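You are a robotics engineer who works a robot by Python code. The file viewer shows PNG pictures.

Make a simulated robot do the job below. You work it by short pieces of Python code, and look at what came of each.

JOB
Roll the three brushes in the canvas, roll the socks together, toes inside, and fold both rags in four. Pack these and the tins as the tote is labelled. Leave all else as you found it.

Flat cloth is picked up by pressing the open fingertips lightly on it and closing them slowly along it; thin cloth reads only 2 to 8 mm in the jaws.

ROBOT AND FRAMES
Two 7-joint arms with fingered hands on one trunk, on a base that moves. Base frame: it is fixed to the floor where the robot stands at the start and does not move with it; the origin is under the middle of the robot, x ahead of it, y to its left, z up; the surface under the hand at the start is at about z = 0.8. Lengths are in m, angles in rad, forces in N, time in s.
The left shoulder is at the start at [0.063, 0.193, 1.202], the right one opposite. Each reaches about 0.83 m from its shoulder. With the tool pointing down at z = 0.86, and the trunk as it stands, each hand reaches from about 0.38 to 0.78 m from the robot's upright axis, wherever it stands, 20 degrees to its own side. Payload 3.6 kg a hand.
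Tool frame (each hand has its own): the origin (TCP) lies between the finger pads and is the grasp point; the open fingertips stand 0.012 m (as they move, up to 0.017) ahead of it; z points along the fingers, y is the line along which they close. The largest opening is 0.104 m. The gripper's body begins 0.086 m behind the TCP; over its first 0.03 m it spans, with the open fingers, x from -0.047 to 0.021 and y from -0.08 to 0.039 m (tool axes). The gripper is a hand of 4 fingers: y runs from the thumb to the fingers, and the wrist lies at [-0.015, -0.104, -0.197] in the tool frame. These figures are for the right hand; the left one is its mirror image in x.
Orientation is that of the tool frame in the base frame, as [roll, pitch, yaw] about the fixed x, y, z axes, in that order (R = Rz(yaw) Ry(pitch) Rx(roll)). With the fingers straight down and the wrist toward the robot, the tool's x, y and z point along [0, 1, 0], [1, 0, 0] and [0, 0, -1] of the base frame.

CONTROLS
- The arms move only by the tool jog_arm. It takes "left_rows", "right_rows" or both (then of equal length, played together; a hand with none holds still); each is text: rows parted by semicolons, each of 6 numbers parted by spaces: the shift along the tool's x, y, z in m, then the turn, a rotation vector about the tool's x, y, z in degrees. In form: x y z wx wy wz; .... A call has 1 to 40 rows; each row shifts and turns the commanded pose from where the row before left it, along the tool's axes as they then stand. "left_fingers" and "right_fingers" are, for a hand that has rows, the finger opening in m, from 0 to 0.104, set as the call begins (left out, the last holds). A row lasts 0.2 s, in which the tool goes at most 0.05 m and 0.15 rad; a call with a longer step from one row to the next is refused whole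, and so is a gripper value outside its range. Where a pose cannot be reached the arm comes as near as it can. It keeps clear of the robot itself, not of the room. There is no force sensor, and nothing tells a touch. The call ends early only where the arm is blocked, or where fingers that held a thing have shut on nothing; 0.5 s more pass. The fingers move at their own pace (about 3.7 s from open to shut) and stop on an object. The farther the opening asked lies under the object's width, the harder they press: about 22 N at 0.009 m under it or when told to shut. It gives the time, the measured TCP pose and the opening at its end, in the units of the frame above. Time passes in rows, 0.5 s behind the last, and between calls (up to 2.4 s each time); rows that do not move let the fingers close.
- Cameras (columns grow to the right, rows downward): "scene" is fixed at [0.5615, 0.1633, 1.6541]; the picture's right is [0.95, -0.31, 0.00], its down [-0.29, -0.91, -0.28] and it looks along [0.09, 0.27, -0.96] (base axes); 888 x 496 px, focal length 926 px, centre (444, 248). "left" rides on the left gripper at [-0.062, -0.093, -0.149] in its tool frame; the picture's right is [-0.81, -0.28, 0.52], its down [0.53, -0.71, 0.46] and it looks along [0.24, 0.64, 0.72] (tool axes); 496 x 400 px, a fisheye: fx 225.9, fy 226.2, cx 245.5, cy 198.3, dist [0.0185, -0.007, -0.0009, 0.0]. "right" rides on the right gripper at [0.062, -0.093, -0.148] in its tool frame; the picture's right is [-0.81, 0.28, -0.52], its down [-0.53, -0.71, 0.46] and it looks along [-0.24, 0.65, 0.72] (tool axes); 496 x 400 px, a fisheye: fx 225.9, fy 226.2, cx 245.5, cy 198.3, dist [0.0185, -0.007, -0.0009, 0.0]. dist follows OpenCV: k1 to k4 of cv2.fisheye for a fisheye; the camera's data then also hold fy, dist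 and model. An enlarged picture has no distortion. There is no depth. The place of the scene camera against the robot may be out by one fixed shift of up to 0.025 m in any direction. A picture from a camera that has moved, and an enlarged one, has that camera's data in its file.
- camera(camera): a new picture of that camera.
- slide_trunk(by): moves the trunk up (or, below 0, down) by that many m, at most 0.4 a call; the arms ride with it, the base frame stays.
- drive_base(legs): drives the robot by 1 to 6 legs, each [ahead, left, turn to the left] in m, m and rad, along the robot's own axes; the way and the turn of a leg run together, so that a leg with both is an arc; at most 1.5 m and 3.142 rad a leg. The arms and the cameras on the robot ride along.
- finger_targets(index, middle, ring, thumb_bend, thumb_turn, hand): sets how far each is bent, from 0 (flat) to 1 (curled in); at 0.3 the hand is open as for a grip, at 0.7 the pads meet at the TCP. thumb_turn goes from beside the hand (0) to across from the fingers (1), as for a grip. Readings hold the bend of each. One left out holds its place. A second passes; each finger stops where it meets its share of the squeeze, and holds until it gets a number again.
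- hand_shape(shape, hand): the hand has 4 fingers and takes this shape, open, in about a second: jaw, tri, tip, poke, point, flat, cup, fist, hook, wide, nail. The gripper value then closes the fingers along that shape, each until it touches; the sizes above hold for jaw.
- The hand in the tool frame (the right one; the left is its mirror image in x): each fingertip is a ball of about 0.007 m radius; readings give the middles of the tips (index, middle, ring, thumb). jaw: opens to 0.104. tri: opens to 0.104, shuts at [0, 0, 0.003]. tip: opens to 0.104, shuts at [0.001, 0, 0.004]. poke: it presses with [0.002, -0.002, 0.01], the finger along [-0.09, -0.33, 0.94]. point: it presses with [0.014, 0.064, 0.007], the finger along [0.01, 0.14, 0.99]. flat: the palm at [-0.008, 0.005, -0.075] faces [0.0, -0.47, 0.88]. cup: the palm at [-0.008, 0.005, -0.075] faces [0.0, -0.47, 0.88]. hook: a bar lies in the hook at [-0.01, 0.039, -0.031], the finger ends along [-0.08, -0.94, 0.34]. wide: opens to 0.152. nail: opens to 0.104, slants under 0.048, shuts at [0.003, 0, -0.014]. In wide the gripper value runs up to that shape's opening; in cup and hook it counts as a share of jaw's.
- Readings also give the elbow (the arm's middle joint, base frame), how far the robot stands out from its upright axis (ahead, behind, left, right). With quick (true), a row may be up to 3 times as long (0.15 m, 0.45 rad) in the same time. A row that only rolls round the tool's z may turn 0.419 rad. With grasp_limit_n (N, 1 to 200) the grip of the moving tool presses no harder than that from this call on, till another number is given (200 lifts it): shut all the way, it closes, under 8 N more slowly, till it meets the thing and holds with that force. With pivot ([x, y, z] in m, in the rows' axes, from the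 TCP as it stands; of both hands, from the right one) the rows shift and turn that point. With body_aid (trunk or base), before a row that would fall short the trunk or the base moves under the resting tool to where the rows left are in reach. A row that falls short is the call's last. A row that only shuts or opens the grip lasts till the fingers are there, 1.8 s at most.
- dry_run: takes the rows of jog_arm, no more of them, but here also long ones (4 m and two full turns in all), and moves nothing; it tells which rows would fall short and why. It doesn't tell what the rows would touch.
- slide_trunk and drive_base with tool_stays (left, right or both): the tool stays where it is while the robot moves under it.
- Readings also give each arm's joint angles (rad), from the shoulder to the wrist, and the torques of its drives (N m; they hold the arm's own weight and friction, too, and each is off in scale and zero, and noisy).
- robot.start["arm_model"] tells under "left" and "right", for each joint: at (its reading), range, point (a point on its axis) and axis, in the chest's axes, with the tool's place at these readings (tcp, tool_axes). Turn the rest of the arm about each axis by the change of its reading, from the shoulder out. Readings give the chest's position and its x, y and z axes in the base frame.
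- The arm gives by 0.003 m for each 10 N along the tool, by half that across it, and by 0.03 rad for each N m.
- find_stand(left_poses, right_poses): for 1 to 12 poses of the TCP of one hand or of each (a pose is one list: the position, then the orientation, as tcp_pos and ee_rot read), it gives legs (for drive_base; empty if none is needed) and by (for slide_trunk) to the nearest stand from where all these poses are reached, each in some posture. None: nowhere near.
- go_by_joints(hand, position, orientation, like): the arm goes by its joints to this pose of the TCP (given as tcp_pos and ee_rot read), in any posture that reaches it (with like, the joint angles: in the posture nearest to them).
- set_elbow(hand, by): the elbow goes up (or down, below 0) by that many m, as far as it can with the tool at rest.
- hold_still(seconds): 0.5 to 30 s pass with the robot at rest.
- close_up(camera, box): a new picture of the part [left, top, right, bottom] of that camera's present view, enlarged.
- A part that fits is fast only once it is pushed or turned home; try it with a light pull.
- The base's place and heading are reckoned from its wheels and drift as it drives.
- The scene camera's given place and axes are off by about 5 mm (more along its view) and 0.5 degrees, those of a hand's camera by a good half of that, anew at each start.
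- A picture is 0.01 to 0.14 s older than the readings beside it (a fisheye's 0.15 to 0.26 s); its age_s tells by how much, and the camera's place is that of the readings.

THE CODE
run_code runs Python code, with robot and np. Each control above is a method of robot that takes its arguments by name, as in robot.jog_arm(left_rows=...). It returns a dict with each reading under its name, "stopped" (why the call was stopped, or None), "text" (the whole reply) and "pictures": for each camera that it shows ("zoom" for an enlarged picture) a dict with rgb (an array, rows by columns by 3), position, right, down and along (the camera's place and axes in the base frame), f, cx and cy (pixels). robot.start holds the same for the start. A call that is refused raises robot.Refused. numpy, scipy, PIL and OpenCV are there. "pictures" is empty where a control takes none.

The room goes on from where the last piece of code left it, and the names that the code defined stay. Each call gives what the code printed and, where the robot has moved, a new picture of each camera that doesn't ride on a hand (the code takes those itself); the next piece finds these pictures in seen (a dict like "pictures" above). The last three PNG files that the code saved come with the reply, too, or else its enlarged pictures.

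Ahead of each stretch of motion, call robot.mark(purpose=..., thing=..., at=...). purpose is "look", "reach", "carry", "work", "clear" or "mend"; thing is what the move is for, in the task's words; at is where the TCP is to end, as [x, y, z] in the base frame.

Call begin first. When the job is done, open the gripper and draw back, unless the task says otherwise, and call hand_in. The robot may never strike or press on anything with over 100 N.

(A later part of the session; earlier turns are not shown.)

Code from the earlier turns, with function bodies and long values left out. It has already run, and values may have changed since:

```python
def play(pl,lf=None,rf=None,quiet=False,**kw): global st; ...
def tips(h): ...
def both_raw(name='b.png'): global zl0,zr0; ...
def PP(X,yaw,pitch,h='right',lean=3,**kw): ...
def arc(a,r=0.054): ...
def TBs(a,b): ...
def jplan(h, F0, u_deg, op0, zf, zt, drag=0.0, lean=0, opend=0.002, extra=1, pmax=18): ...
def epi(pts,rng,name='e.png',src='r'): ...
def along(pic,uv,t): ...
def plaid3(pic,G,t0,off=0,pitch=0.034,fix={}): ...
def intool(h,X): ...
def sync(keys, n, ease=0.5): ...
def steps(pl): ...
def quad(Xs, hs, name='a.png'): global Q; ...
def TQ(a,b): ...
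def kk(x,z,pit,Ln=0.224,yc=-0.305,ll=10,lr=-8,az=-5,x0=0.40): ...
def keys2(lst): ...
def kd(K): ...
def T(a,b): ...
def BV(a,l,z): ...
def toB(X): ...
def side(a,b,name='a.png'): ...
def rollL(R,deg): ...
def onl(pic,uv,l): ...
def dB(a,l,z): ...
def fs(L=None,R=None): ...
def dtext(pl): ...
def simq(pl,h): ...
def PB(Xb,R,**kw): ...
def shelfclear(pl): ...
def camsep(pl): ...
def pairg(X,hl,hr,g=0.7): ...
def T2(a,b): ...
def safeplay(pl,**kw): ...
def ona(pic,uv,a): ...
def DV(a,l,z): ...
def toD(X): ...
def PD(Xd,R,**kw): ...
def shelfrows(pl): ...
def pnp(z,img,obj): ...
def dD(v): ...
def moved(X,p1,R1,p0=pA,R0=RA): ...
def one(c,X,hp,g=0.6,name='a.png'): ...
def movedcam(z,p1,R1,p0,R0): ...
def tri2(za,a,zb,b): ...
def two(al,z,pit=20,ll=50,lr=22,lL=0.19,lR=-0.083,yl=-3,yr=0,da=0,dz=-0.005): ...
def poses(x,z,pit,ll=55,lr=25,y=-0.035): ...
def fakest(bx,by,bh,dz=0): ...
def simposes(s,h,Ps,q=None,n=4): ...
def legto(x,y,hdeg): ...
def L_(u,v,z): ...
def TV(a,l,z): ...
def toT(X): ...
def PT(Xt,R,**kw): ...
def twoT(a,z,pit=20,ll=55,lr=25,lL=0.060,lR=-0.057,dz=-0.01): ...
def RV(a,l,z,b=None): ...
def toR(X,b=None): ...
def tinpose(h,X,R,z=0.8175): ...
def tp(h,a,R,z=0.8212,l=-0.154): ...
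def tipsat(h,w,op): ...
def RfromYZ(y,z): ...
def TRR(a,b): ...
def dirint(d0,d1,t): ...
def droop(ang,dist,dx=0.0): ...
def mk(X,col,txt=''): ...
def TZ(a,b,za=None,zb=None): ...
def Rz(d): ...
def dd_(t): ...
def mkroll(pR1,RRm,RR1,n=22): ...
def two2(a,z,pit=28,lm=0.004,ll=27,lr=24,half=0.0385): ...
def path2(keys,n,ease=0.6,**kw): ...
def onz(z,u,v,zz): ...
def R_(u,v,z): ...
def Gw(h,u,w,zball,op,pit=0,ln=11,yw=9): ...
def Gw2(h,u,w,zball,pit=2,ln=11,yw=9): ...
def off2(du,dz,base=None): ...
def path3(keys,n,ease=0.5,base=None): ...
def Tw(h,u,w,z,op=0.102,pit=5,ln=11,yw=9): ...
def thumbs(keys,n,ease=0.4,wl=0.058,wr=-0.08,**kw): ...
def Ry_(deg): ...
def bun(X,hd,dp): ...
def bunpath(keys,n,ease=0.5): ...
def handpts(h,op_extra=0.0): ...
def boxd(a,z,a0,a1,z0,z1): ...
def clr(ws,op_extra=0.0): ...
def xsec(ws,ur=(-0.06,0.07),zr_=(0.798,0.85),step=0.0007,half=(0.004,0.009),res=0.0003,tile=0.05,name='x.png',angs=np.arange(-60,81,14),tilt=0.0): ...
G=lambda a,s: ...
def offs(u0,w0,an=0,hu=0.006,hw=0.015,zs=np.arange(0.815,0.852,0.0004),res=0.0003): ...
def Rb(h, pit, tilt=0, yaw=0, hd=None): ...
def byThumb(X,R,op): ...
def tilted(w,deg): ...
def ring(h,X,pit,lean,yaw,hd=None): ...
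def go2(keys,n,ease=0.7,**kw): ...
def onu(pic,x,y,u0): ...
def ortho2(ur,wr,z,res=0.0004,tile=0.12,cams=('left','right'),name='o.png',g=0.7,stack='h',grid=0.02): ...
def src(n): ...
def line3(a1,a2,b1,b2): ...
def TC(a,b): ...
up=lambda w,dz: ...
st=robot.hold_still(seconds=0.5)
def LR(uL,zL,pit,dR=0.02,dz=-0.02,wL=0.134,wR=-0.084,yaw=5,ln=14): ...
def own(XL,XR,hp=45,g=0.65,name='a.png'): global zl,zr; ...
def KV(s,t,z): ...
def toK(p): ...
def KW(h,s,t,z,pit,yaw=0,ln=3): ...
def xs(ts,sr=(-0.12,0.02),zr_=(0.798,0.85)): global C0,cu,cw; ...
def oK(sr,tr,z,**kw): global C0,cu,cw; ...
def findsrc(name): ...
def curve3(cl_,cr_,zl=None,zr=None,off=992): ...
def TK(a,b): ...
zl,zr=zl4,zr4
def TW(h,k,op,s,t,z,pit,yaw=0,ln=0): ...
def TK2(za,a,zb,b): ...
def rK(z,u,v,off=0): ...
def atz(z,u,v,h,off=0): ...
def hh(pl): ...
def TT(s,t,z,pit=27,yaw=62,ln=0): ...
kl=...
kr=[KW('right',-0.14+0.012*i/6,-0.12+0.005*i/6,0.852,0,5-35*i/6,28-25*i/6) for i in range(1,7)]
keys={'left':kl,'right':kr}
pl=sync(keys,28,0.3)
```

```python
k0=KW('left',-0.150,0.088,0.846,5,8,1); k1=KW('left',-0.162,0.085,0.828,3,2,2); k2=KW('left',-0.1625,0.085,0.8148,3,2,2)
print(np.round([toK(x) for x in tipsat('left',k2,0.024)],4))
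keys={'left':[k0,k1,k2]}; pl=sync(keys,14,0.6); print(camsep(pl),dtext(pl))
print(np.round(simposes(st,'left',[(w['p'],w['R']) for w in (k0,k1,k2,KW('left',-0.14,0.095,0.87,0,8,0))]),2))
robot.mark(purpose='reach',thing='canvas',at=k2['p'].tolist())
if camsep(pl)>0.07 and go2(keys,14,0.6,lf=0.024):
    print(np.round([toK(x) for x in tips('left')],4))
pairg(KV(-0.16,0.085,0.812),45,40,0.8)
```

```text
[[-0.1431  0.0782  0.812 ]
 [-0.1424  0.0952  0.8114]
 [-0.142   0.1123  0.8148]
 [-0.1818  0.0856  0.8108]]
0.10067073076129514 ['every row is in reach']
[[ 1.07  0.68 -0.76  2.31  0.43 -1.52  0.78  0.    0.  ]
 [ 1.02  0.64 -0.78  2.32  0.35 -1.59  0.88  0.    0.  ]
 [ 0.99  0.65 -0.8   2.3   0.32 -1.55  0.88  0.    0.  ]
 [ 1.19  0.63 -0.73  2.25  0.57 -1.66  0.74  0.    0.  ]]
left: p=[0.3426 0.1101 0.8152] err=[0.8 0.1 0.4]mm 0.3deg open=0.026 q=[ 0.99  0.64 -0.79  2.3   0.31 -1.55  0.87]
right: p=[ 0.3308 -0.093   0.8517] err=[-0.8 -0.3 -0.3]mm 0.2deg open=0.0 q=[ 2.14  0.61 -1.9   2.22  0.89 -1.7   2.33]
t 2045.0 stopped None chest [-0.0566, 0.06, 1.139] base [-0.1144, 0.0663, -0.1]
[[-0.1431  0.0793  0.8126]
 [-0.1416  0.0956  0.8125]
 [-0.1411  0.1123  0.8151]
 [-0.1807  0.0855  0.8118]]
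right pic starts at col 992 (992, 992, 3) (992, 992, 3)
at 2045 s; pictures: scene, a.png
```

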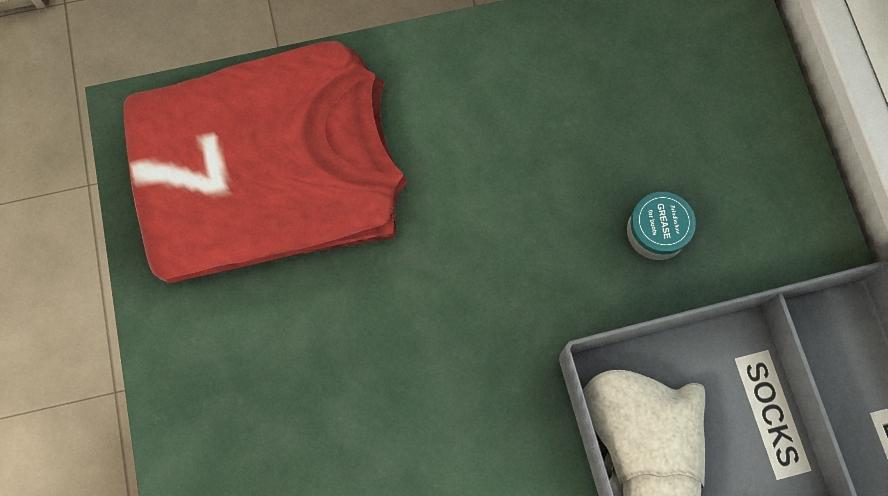

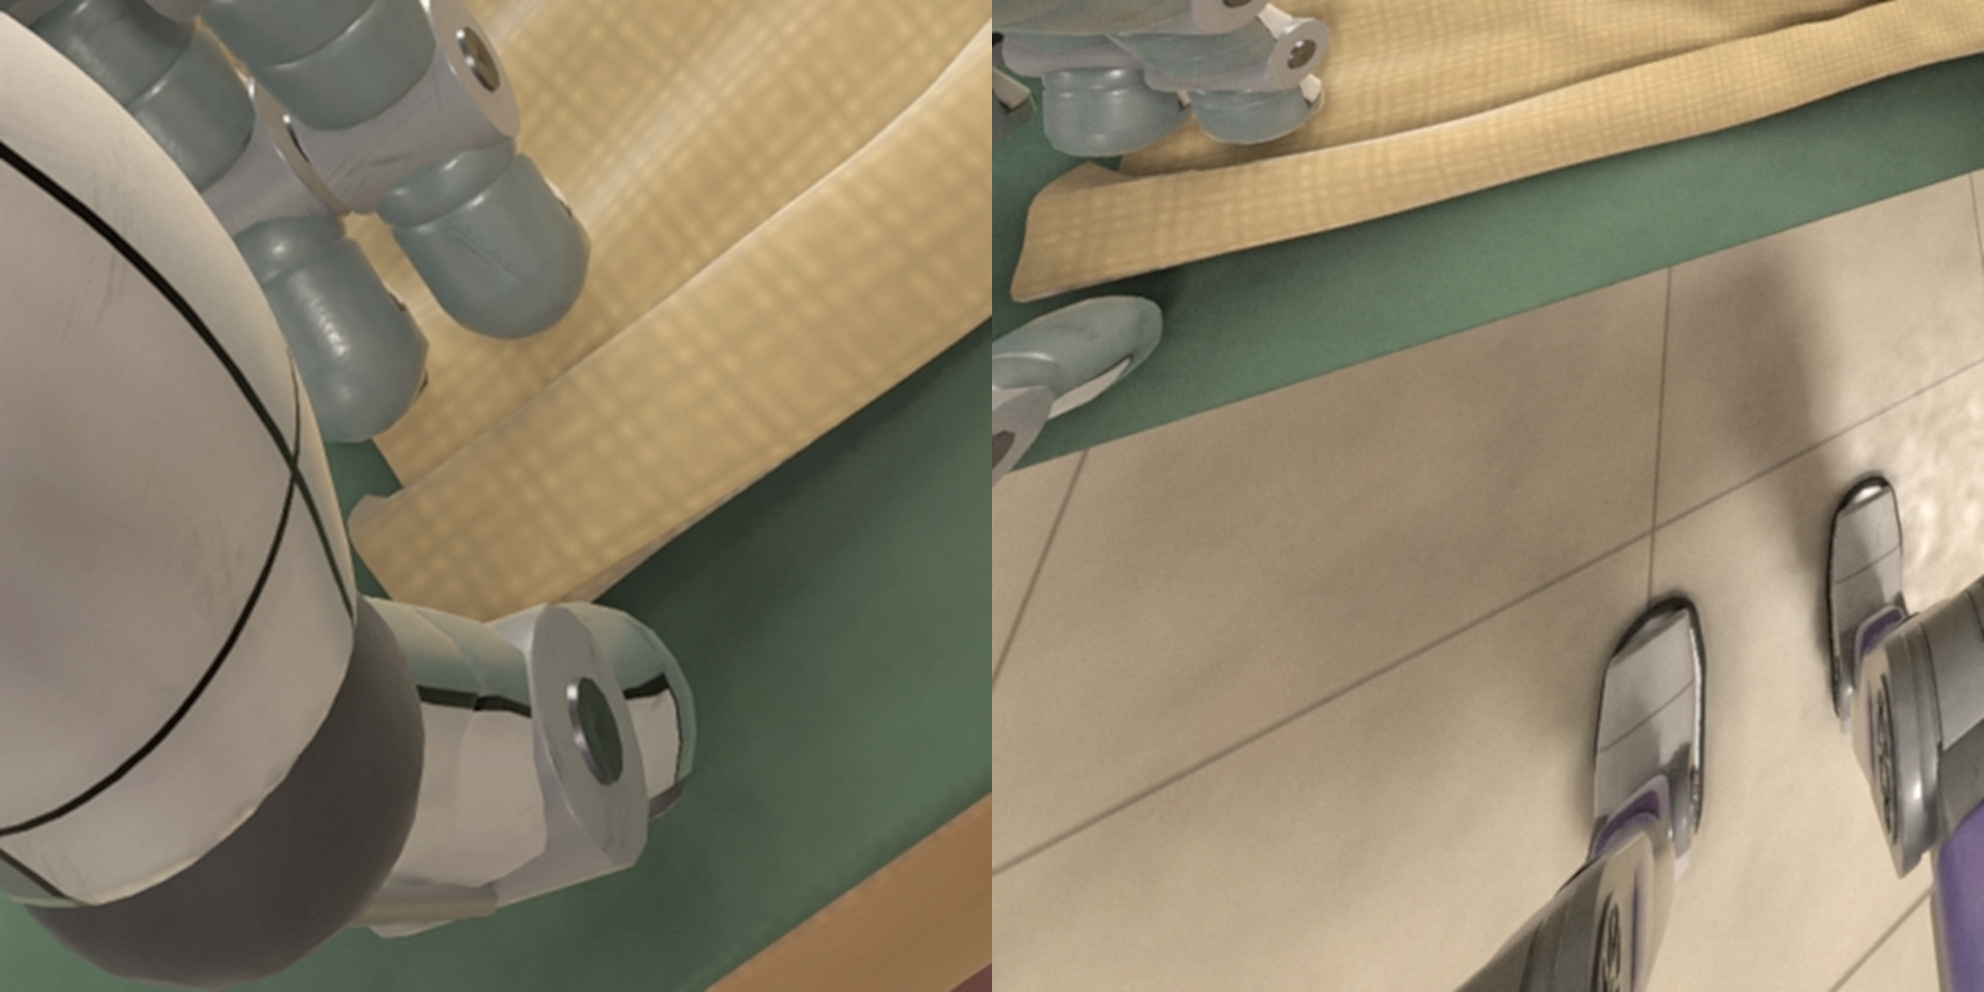

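```python
k3=KW('left',-0.1635,0.085,0.8132,3,2,2)
robot.mark(purpose='work',thing='canvas',at=k3['p'].tolist())
try: play({'left':[(k3['p'],k3['R'])]*9},lf=0.0,grasp_limit_n=15)
except RuntimeError: pass
print(np.round([toK(x) for x in tips('left')],4))
pairg(KV(-0.16,0.085,0.812),45,40,0.8)
```

```text
left: p=[0.3419 0.1103 0.8142] err=[1.1 0.1 1. ]mm 0.3deg open=0.0 q=[ 0.99  0.64 -0.79  2.3   0.31 -1.55  0.87]
right: p=[ 0.3307 -0.093   0.8518] err=[-0.9 -0.3 -0.2]mm 0.2deg open=0.0 q=[ 2.14  0.61 -1.9   2.22  0.89 -1.7   2.33]
t 2047.0 stopped None chest [-0.0567, 0.0599, 1.1391] base [-0.1144, 0.0663, -0.1]
[[-0.1619  0.0835  0.812 ]
 [-0.1617  0.096   0.8094]
 [-0.1612  0.1132  0.8123]
 [-0.1719  0.0873  0.8093]]
right pic starts at col 992 (992, 992, 3) (992, 992, 3)
at 2047 s; pictures: scene, a.png
```

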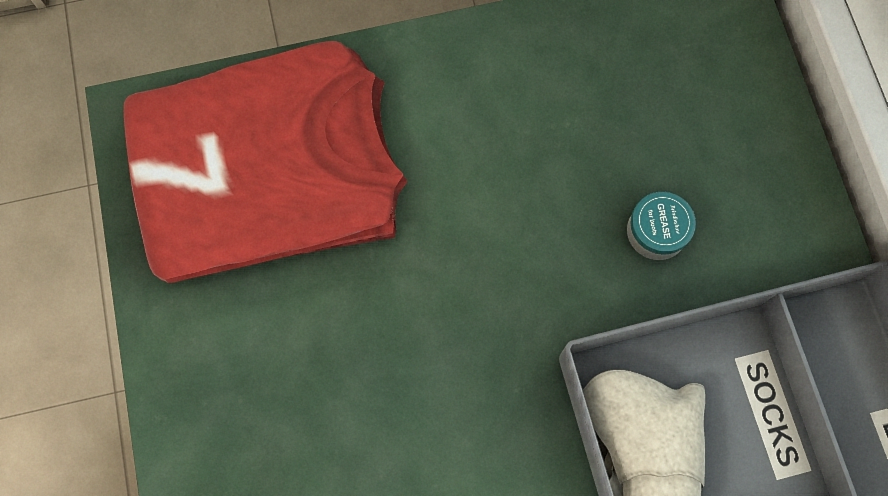

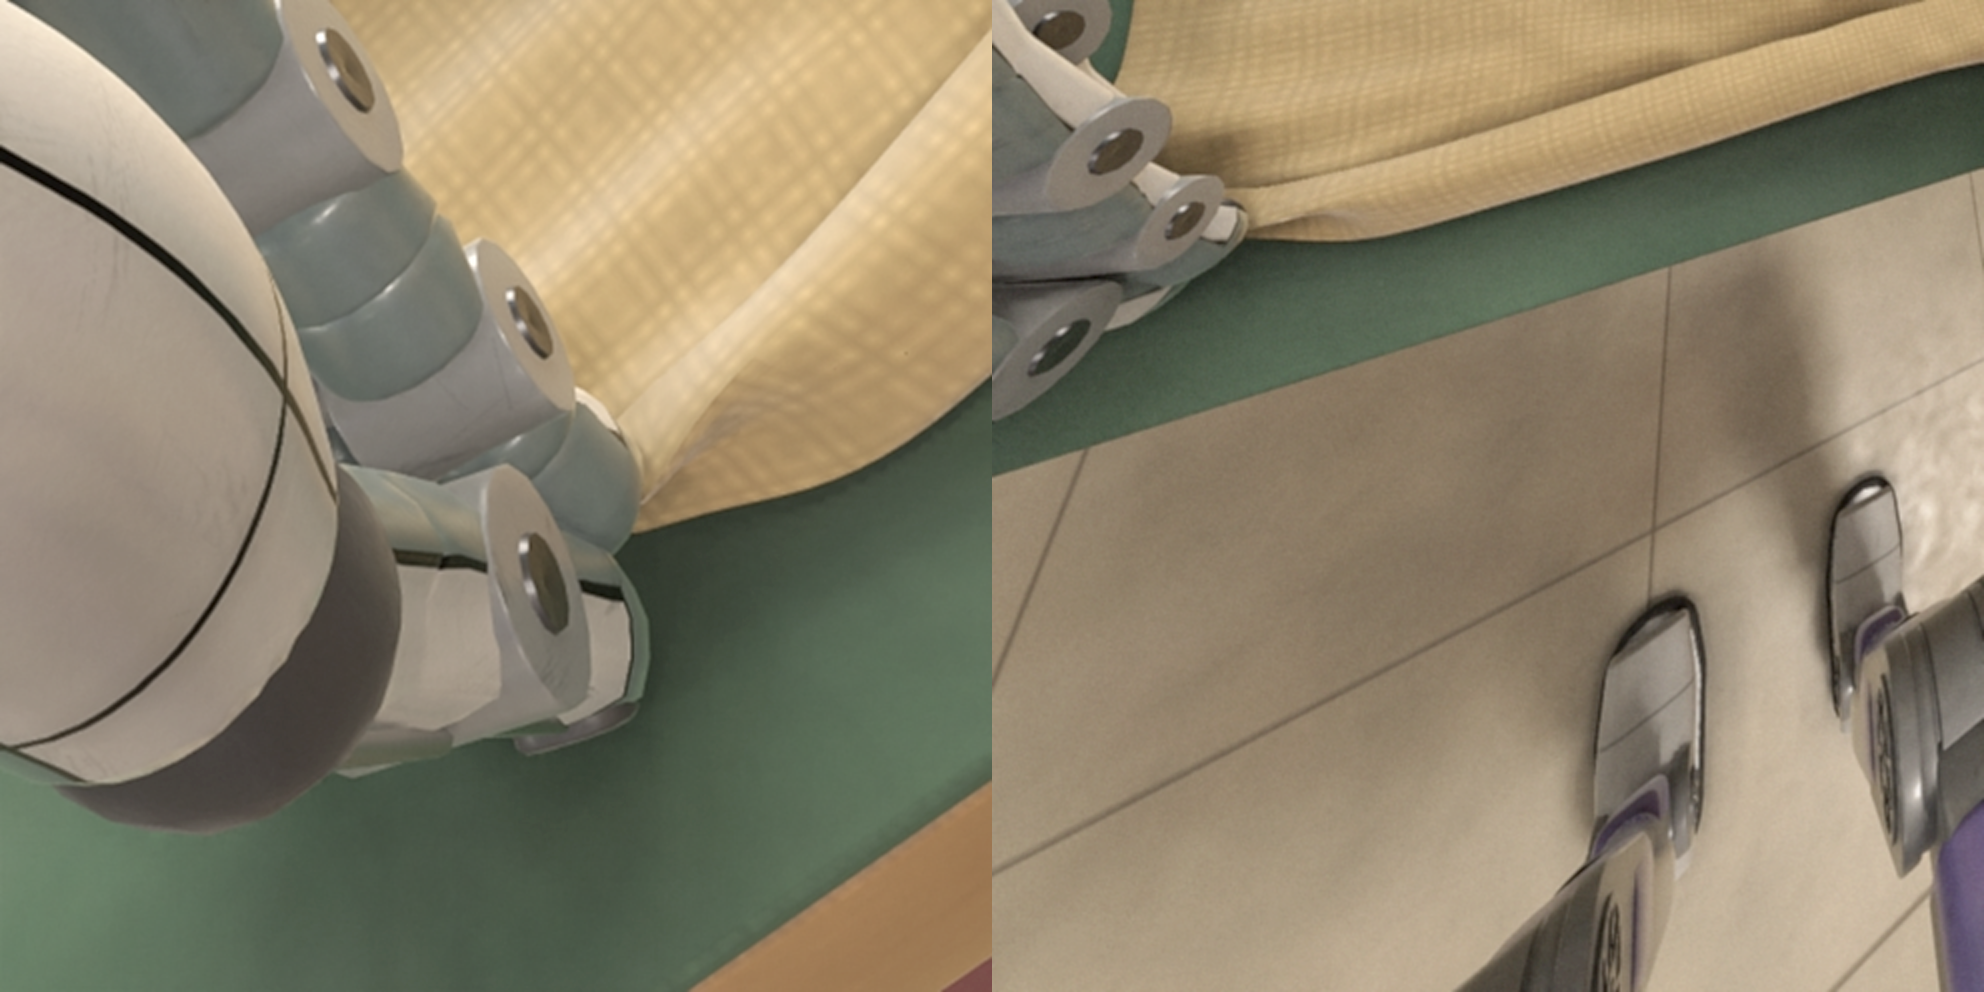

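```python
k4=KW('left',-0.159,0.087,0.832,3,2,2)
robot.mark(purpose='work',thing='canvas',at=k4['p'].tolist())
go2({'left':[k4]},5,0.6)
pairg(KV(-0.16,0.085,0.82),45,40,0.8)
```

```text
left: p=[0.3455 0.1113 0.8318] err=[-0.1  0.1 -0.2]mm 0.3deg open=0.0 q=[ 1.03  0.65 -0.78  2.32  0.36 -1.59  0.87]
right: p=[ 0.3308 -0.093   0.8517] err=[-0.8 -0.3 -0.3]mm 0.2deg open=0.0 q=[ 2.14  0.61 -1.9   2.22  0.88 -1.7   2.33]
t 2048.7 stopped None chest [-0.0566, 0.0599, 1.1393] base [-0.1144, 0.0663, -0.1]
right pic starts at col 992 (992, 992, 3) (992, 992, 3)
at 2049 s; pictures: scene, a.png
```

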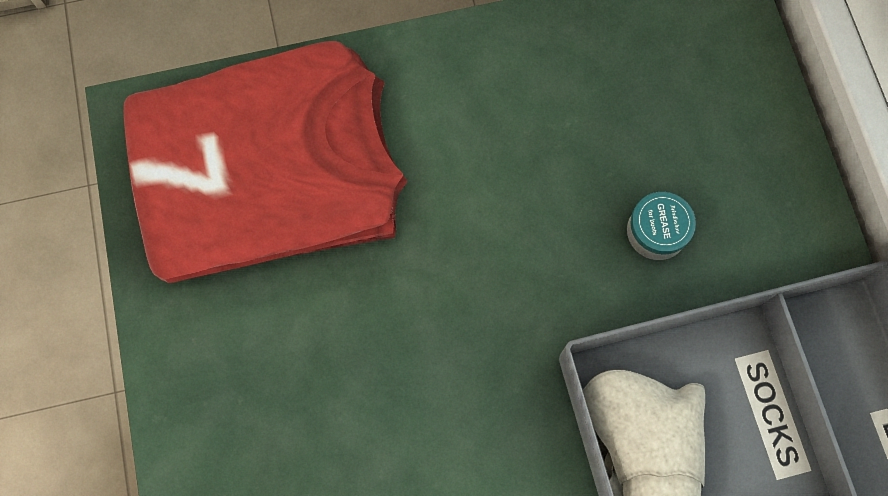

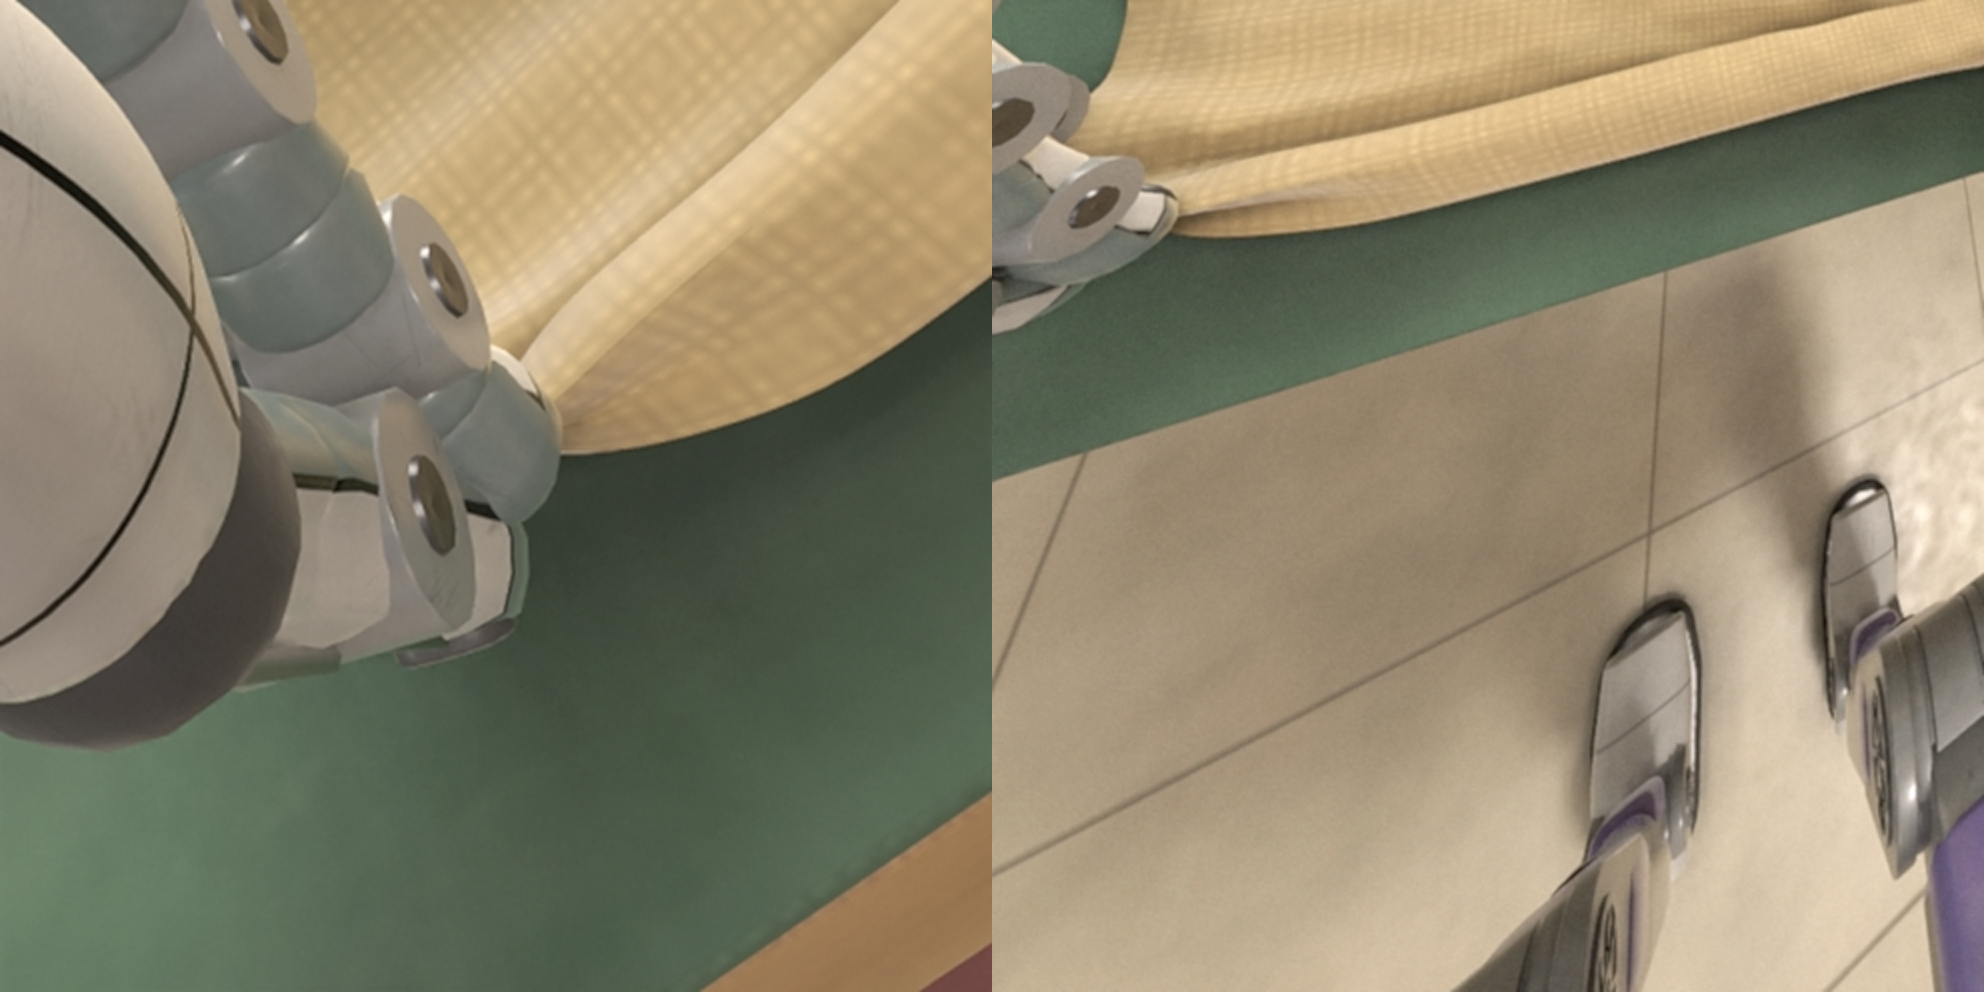

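```python
kl=[KW('left',-0.142,0.094,0.865,2,5,2),KW('left',-0.118,0.100,0.888,0,6,2),KW('left',-0.095,0.102,0.898,0,6,2)]
kr=[KW('right',-0.128,-0.114,0.872,0,-35,4),KW('right',-0.112,-0.113,0.892,0,-40,7),KW('right',-0.092,-0.112,0.902,0,-42,9)]
keys={'left':kl,'right':kr}; pl=sync(keys,14,0.6); print(camsep(pl),dtext(pl))
print(np.round(simposes(st,'right',[(w['p'],w['R']) for w in kr]),2))
robot.mark(purpose='work',thing='canvas',at=kl[-1]['p'].tolist())
if camsep(pl)>0.07: go2(keys,14,0.6)
both_raw(); own(KV(-0.095,0.06,0.86),KV(-0.095,-0.07,0.86),100,0.75)
```

```text
0.0943867217834989 ['every row is in reach']
[[ 2.17  0.6  -1.86  2.22  0.96 -1.77  2.39  0.    0.  ]
 [ 2.19  0.6  -1.81  2.18  1.   -1.79  2.43  0.    0.  ]
 [ 2.2   0.61 -1.79  2.13  1.   -1.77  2.42  0.    0.  ]]
left: p=[0.412  0.1123 0.8985] err=[0.7 0.5 0.5]mm 0.2deg open=0.0 q=[ 1.3   0.57 -0.68  2.09  0.64 -1.66  0.69]
right: p=[ 0.3666 -0.0979  0.9015] err=[-0.8 -0.2 -0.5]mm 0.3deg open=0.0 q=[ 2.21  0.61 -1.79  2.13  1.01 -1.77  2.42]
t 2051.8 stopped None chest [-0.0564, 0.0599, 1.1382] base [-0.1144, 0.0663, -0.1]
at 2052 s; pictures: scene, b.png, a.png
```

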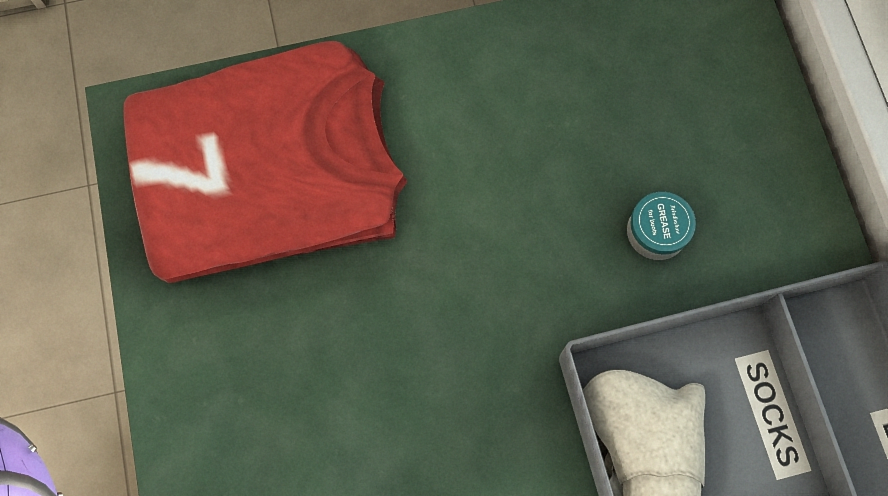

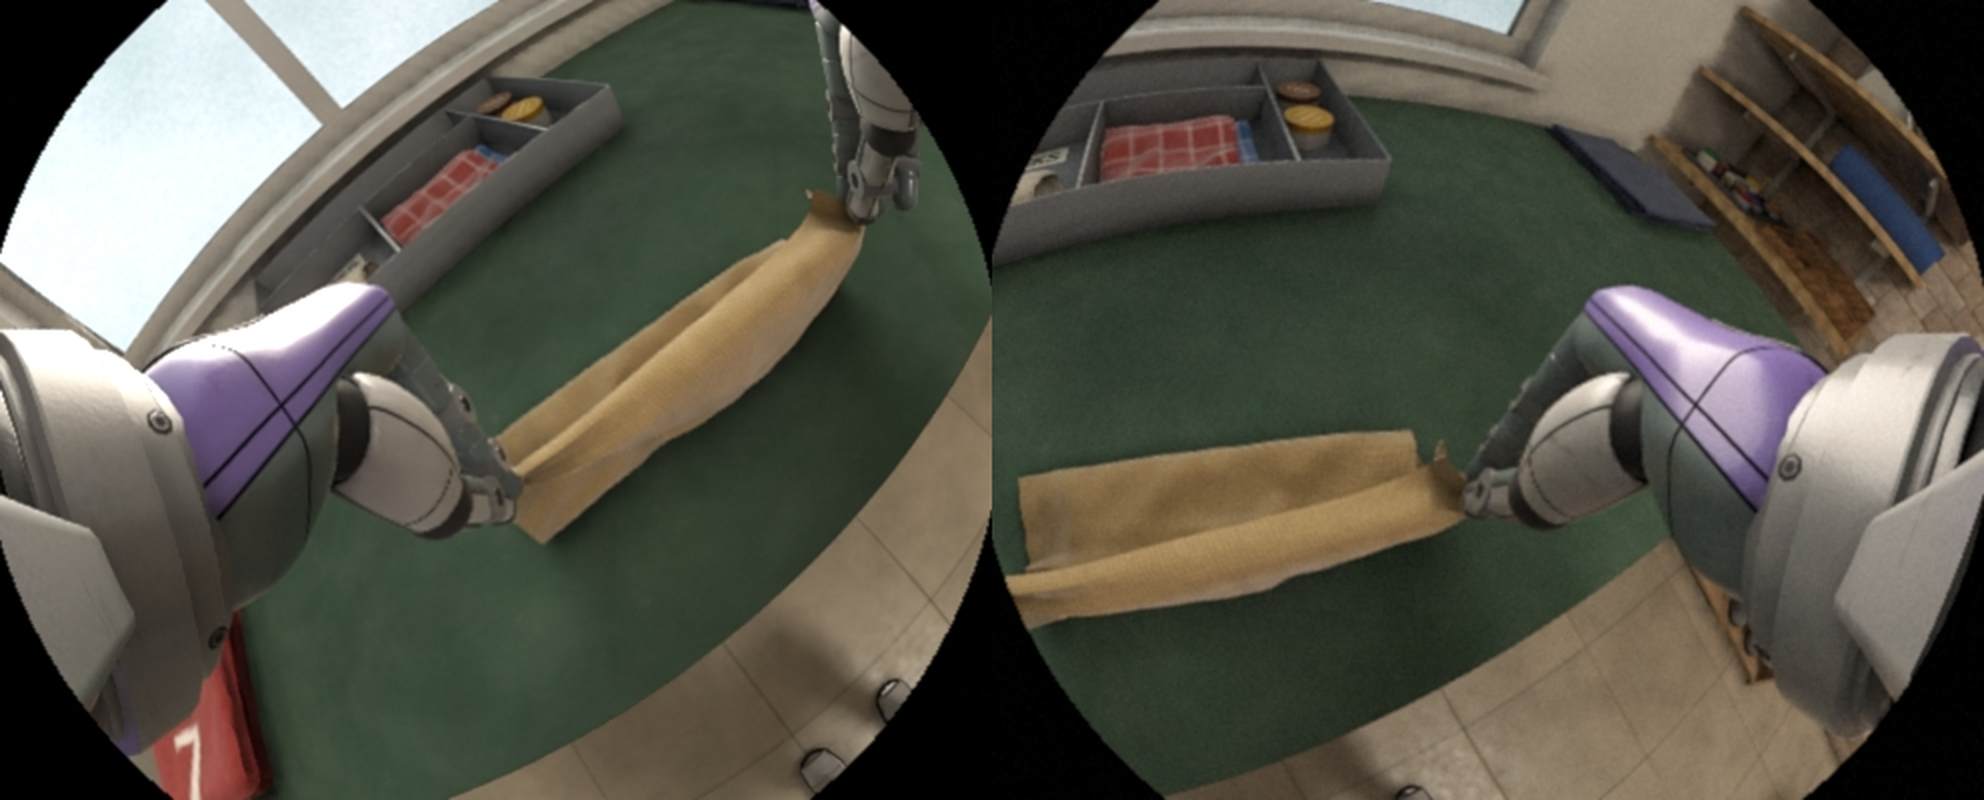

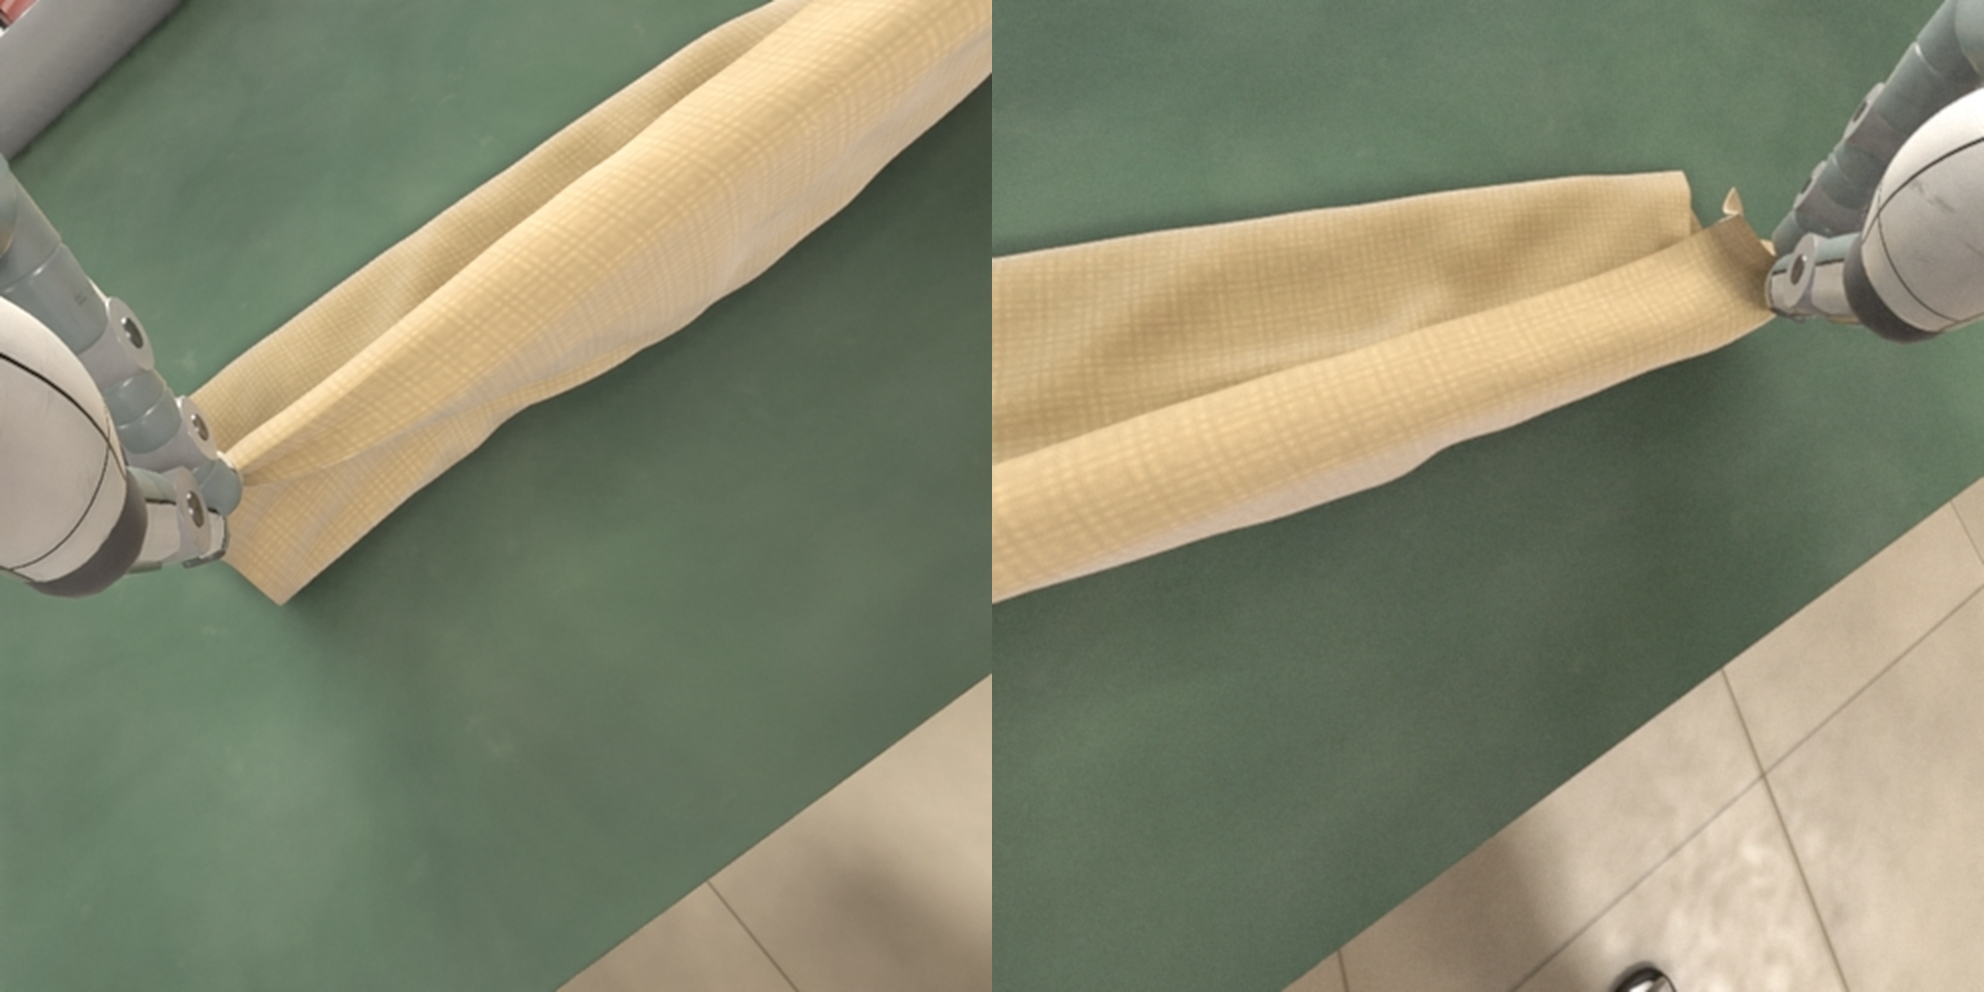

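```python
print([np.round(atz(zl,u,v,0.807),4).tolist() for u,v in [(280,603),(480,443),(600,375),(720,300),(850,205),(985,80)]])
print('far',[np.round(atz(zr,u,v,0.821,992),4).tolist() for u,v in [(1000,256),(1300,212),(1550,180),(1683,172)]])
kl=[KW('left',-0.068,0.103,0.898,0,6,2),KW('left',-0.040,0.103,0.886,0,6,2),KW('left',-0.020,0.103,0.868,0,6,2)]
kr=[KW('right',-0.064,-0.112,0.902,0,-44,9),KW('right',-0.036,-0.112,0.890,0,-46,9),KW('right',-0.015,-0.112,0.870,0,-48,9)]
keys={'left':kl,'right':kr}; pl=sync(keys,14,0.6); print(camsep(pl),dtext(pl))
robot.mark(purpose='work',thing='canvas',at=kl[-1]['p'].tolist())
if camsep(pl)>0.07: go2(keys,14,0.6)
both_raw(); own(KV(-0.04,0.06,0.84),KV(-0.04,-0.07,0.84),100,0.75)
```

```text
[[-0.0906, 0.1198, 0.807], [-0.0833, 0.0435, 0.807], [-0.0861, 0.0052, 0.807], [-0.0871, -0.0323, 0.807], [-0.0849, -0.0738, 0.807], [-0.0765, -0.1215, 0.807]]
far [[-0.0146, 0.0582, 0.821], [-0.0169, -0.0057, 0.821], [-0.0213, -0.0782, 0.821], [-0.0279, -0.126, 0.821]]
0.09676349006837896 ['every row is in reach']
left: p=[0.4849 0.0964 0.8676] err=[ 0.2  0.1 -0.4]mm 0.2deg open=0.0 q=[ 1.37  0.47 -0.73  1.75  0.6  -1.47  0.56]
right: p=[ 0.4416 -0.1147  0.8696] err=[-0.9 -0.1 -0.4]mm 0.3deg open=0.0 q=[ 2.14  0.52 -1.82  1.78  0.95 -1.65  2.32]
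t 2054.9 stopped None chest [-0.0565, 0.0599, 1.1389] base [-0.1144, 0.0663, -0.1]
at 2055 s; pictures: scene, b.png, a.png
```

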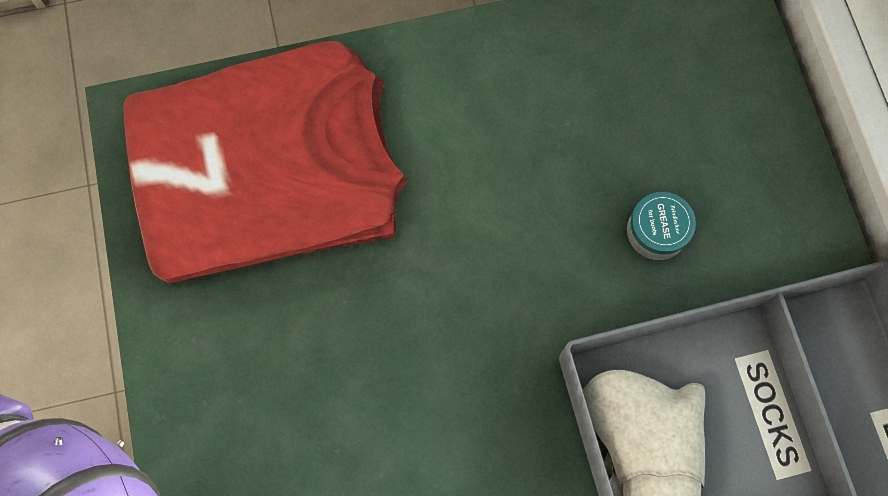

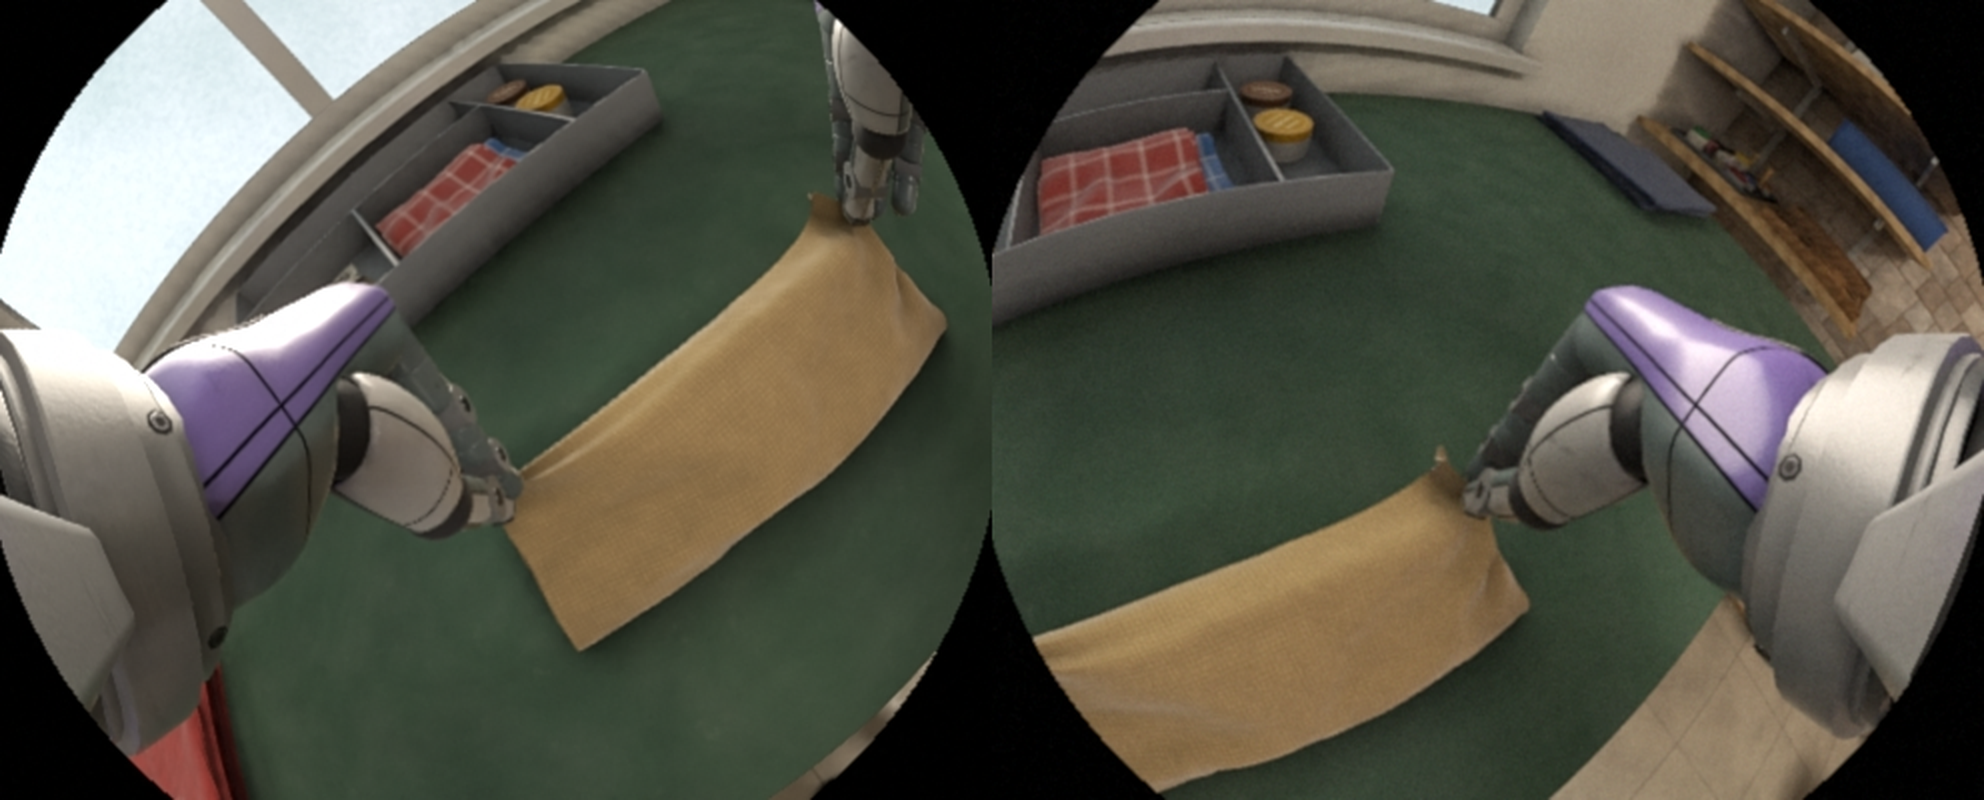

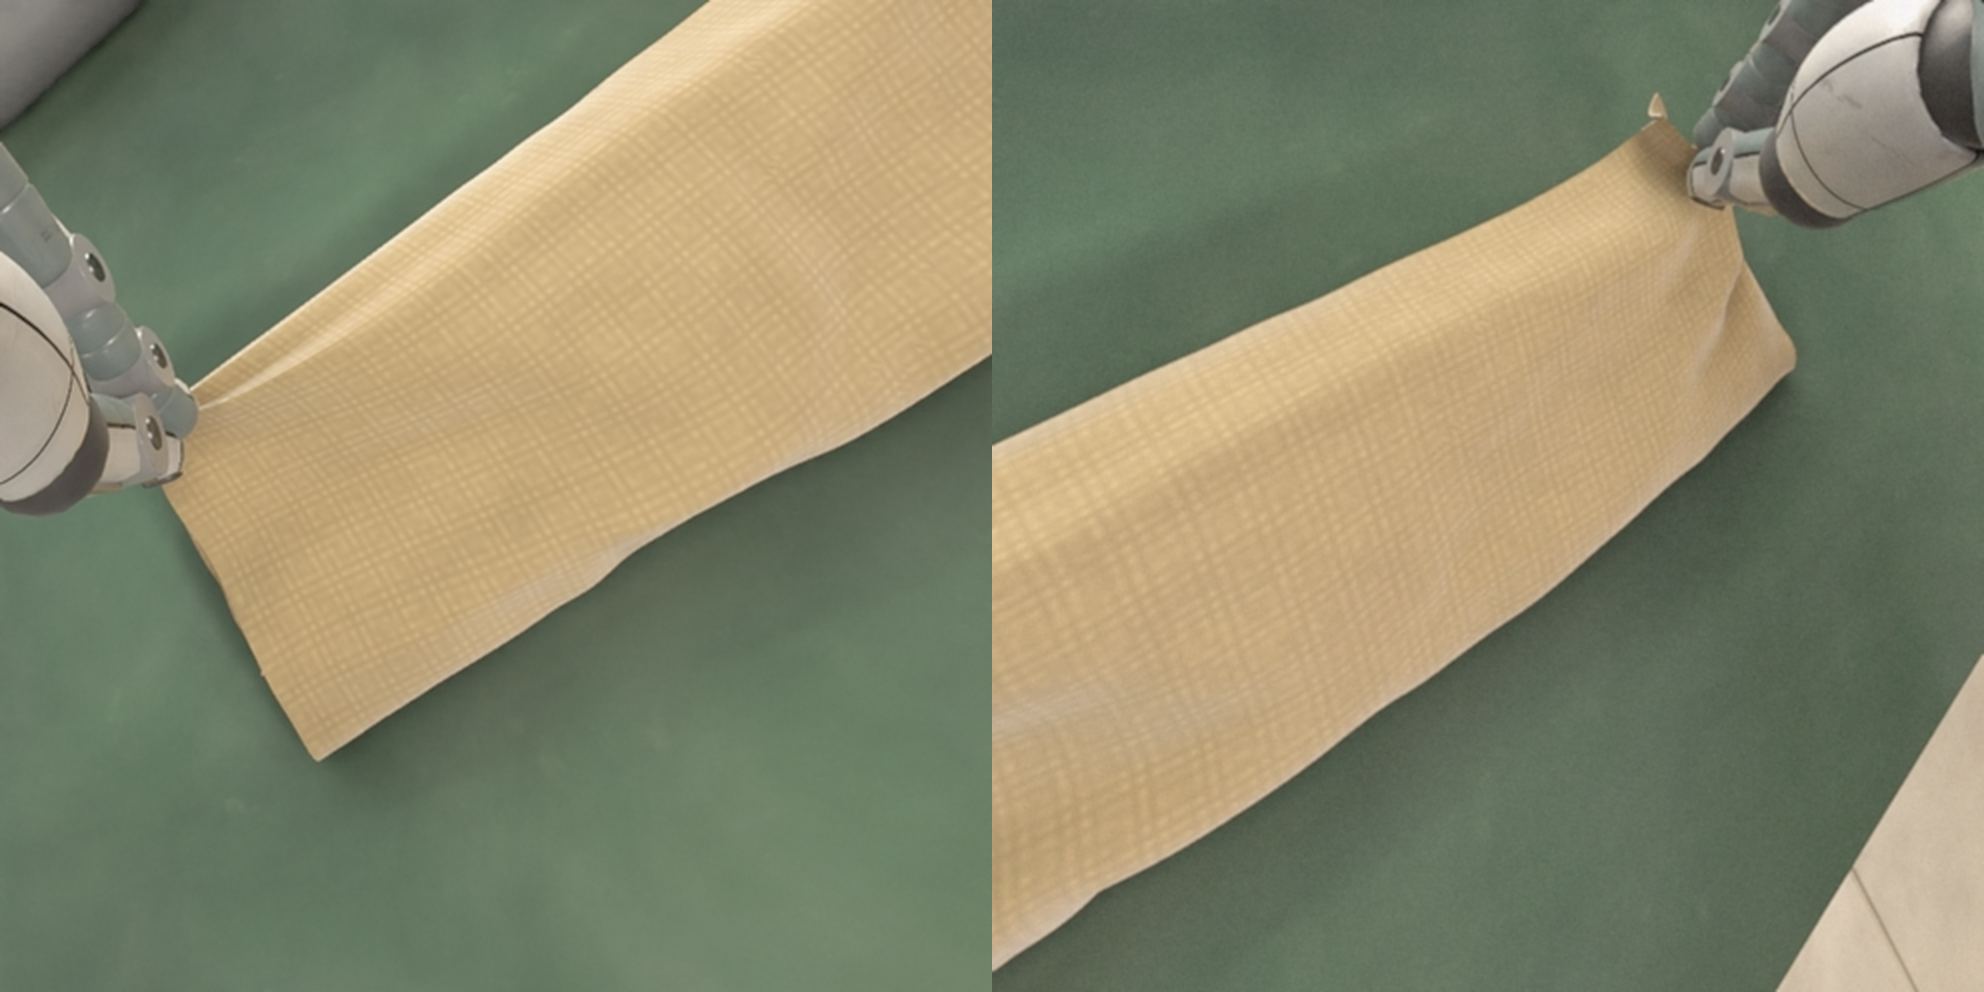

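```python
print([np.round(atz(zl,u,v,0.812),4).tolist() for u,v in [(318,762),(480,660),(620,562),(800,462),(985,358)]])
print([np.round(atz(zr,u,v,0.812,992),4).tolist() for u,v in [(1100,892),(1300,770),(1500,630),(1700,462),(1797,365)]])
xs([0.09,0.05,0.0,-0.05,-0.08,-0.105],sr=(-0.11,0.02),zr_=(0.798,0.875))
```

```text
[[-0.0887, 0.1179, 0.812], [-0.0875, 0.0741, 0.812], [-0.0851, 0.0373, 0.812], [-0.0861, -0.0037, 0.812], [-0.0868, -0.0427, 0.812]]
[[-0.0856, 0.0386, 0.812], [-0.0887, 0.008, 0.812], [-0.0897, -0.0329, 0.812], [-0.0854, -0.093, 0.812], [-0.0788, -0.1354, 0.812]]
at 2055 s; pictures: x.png
```

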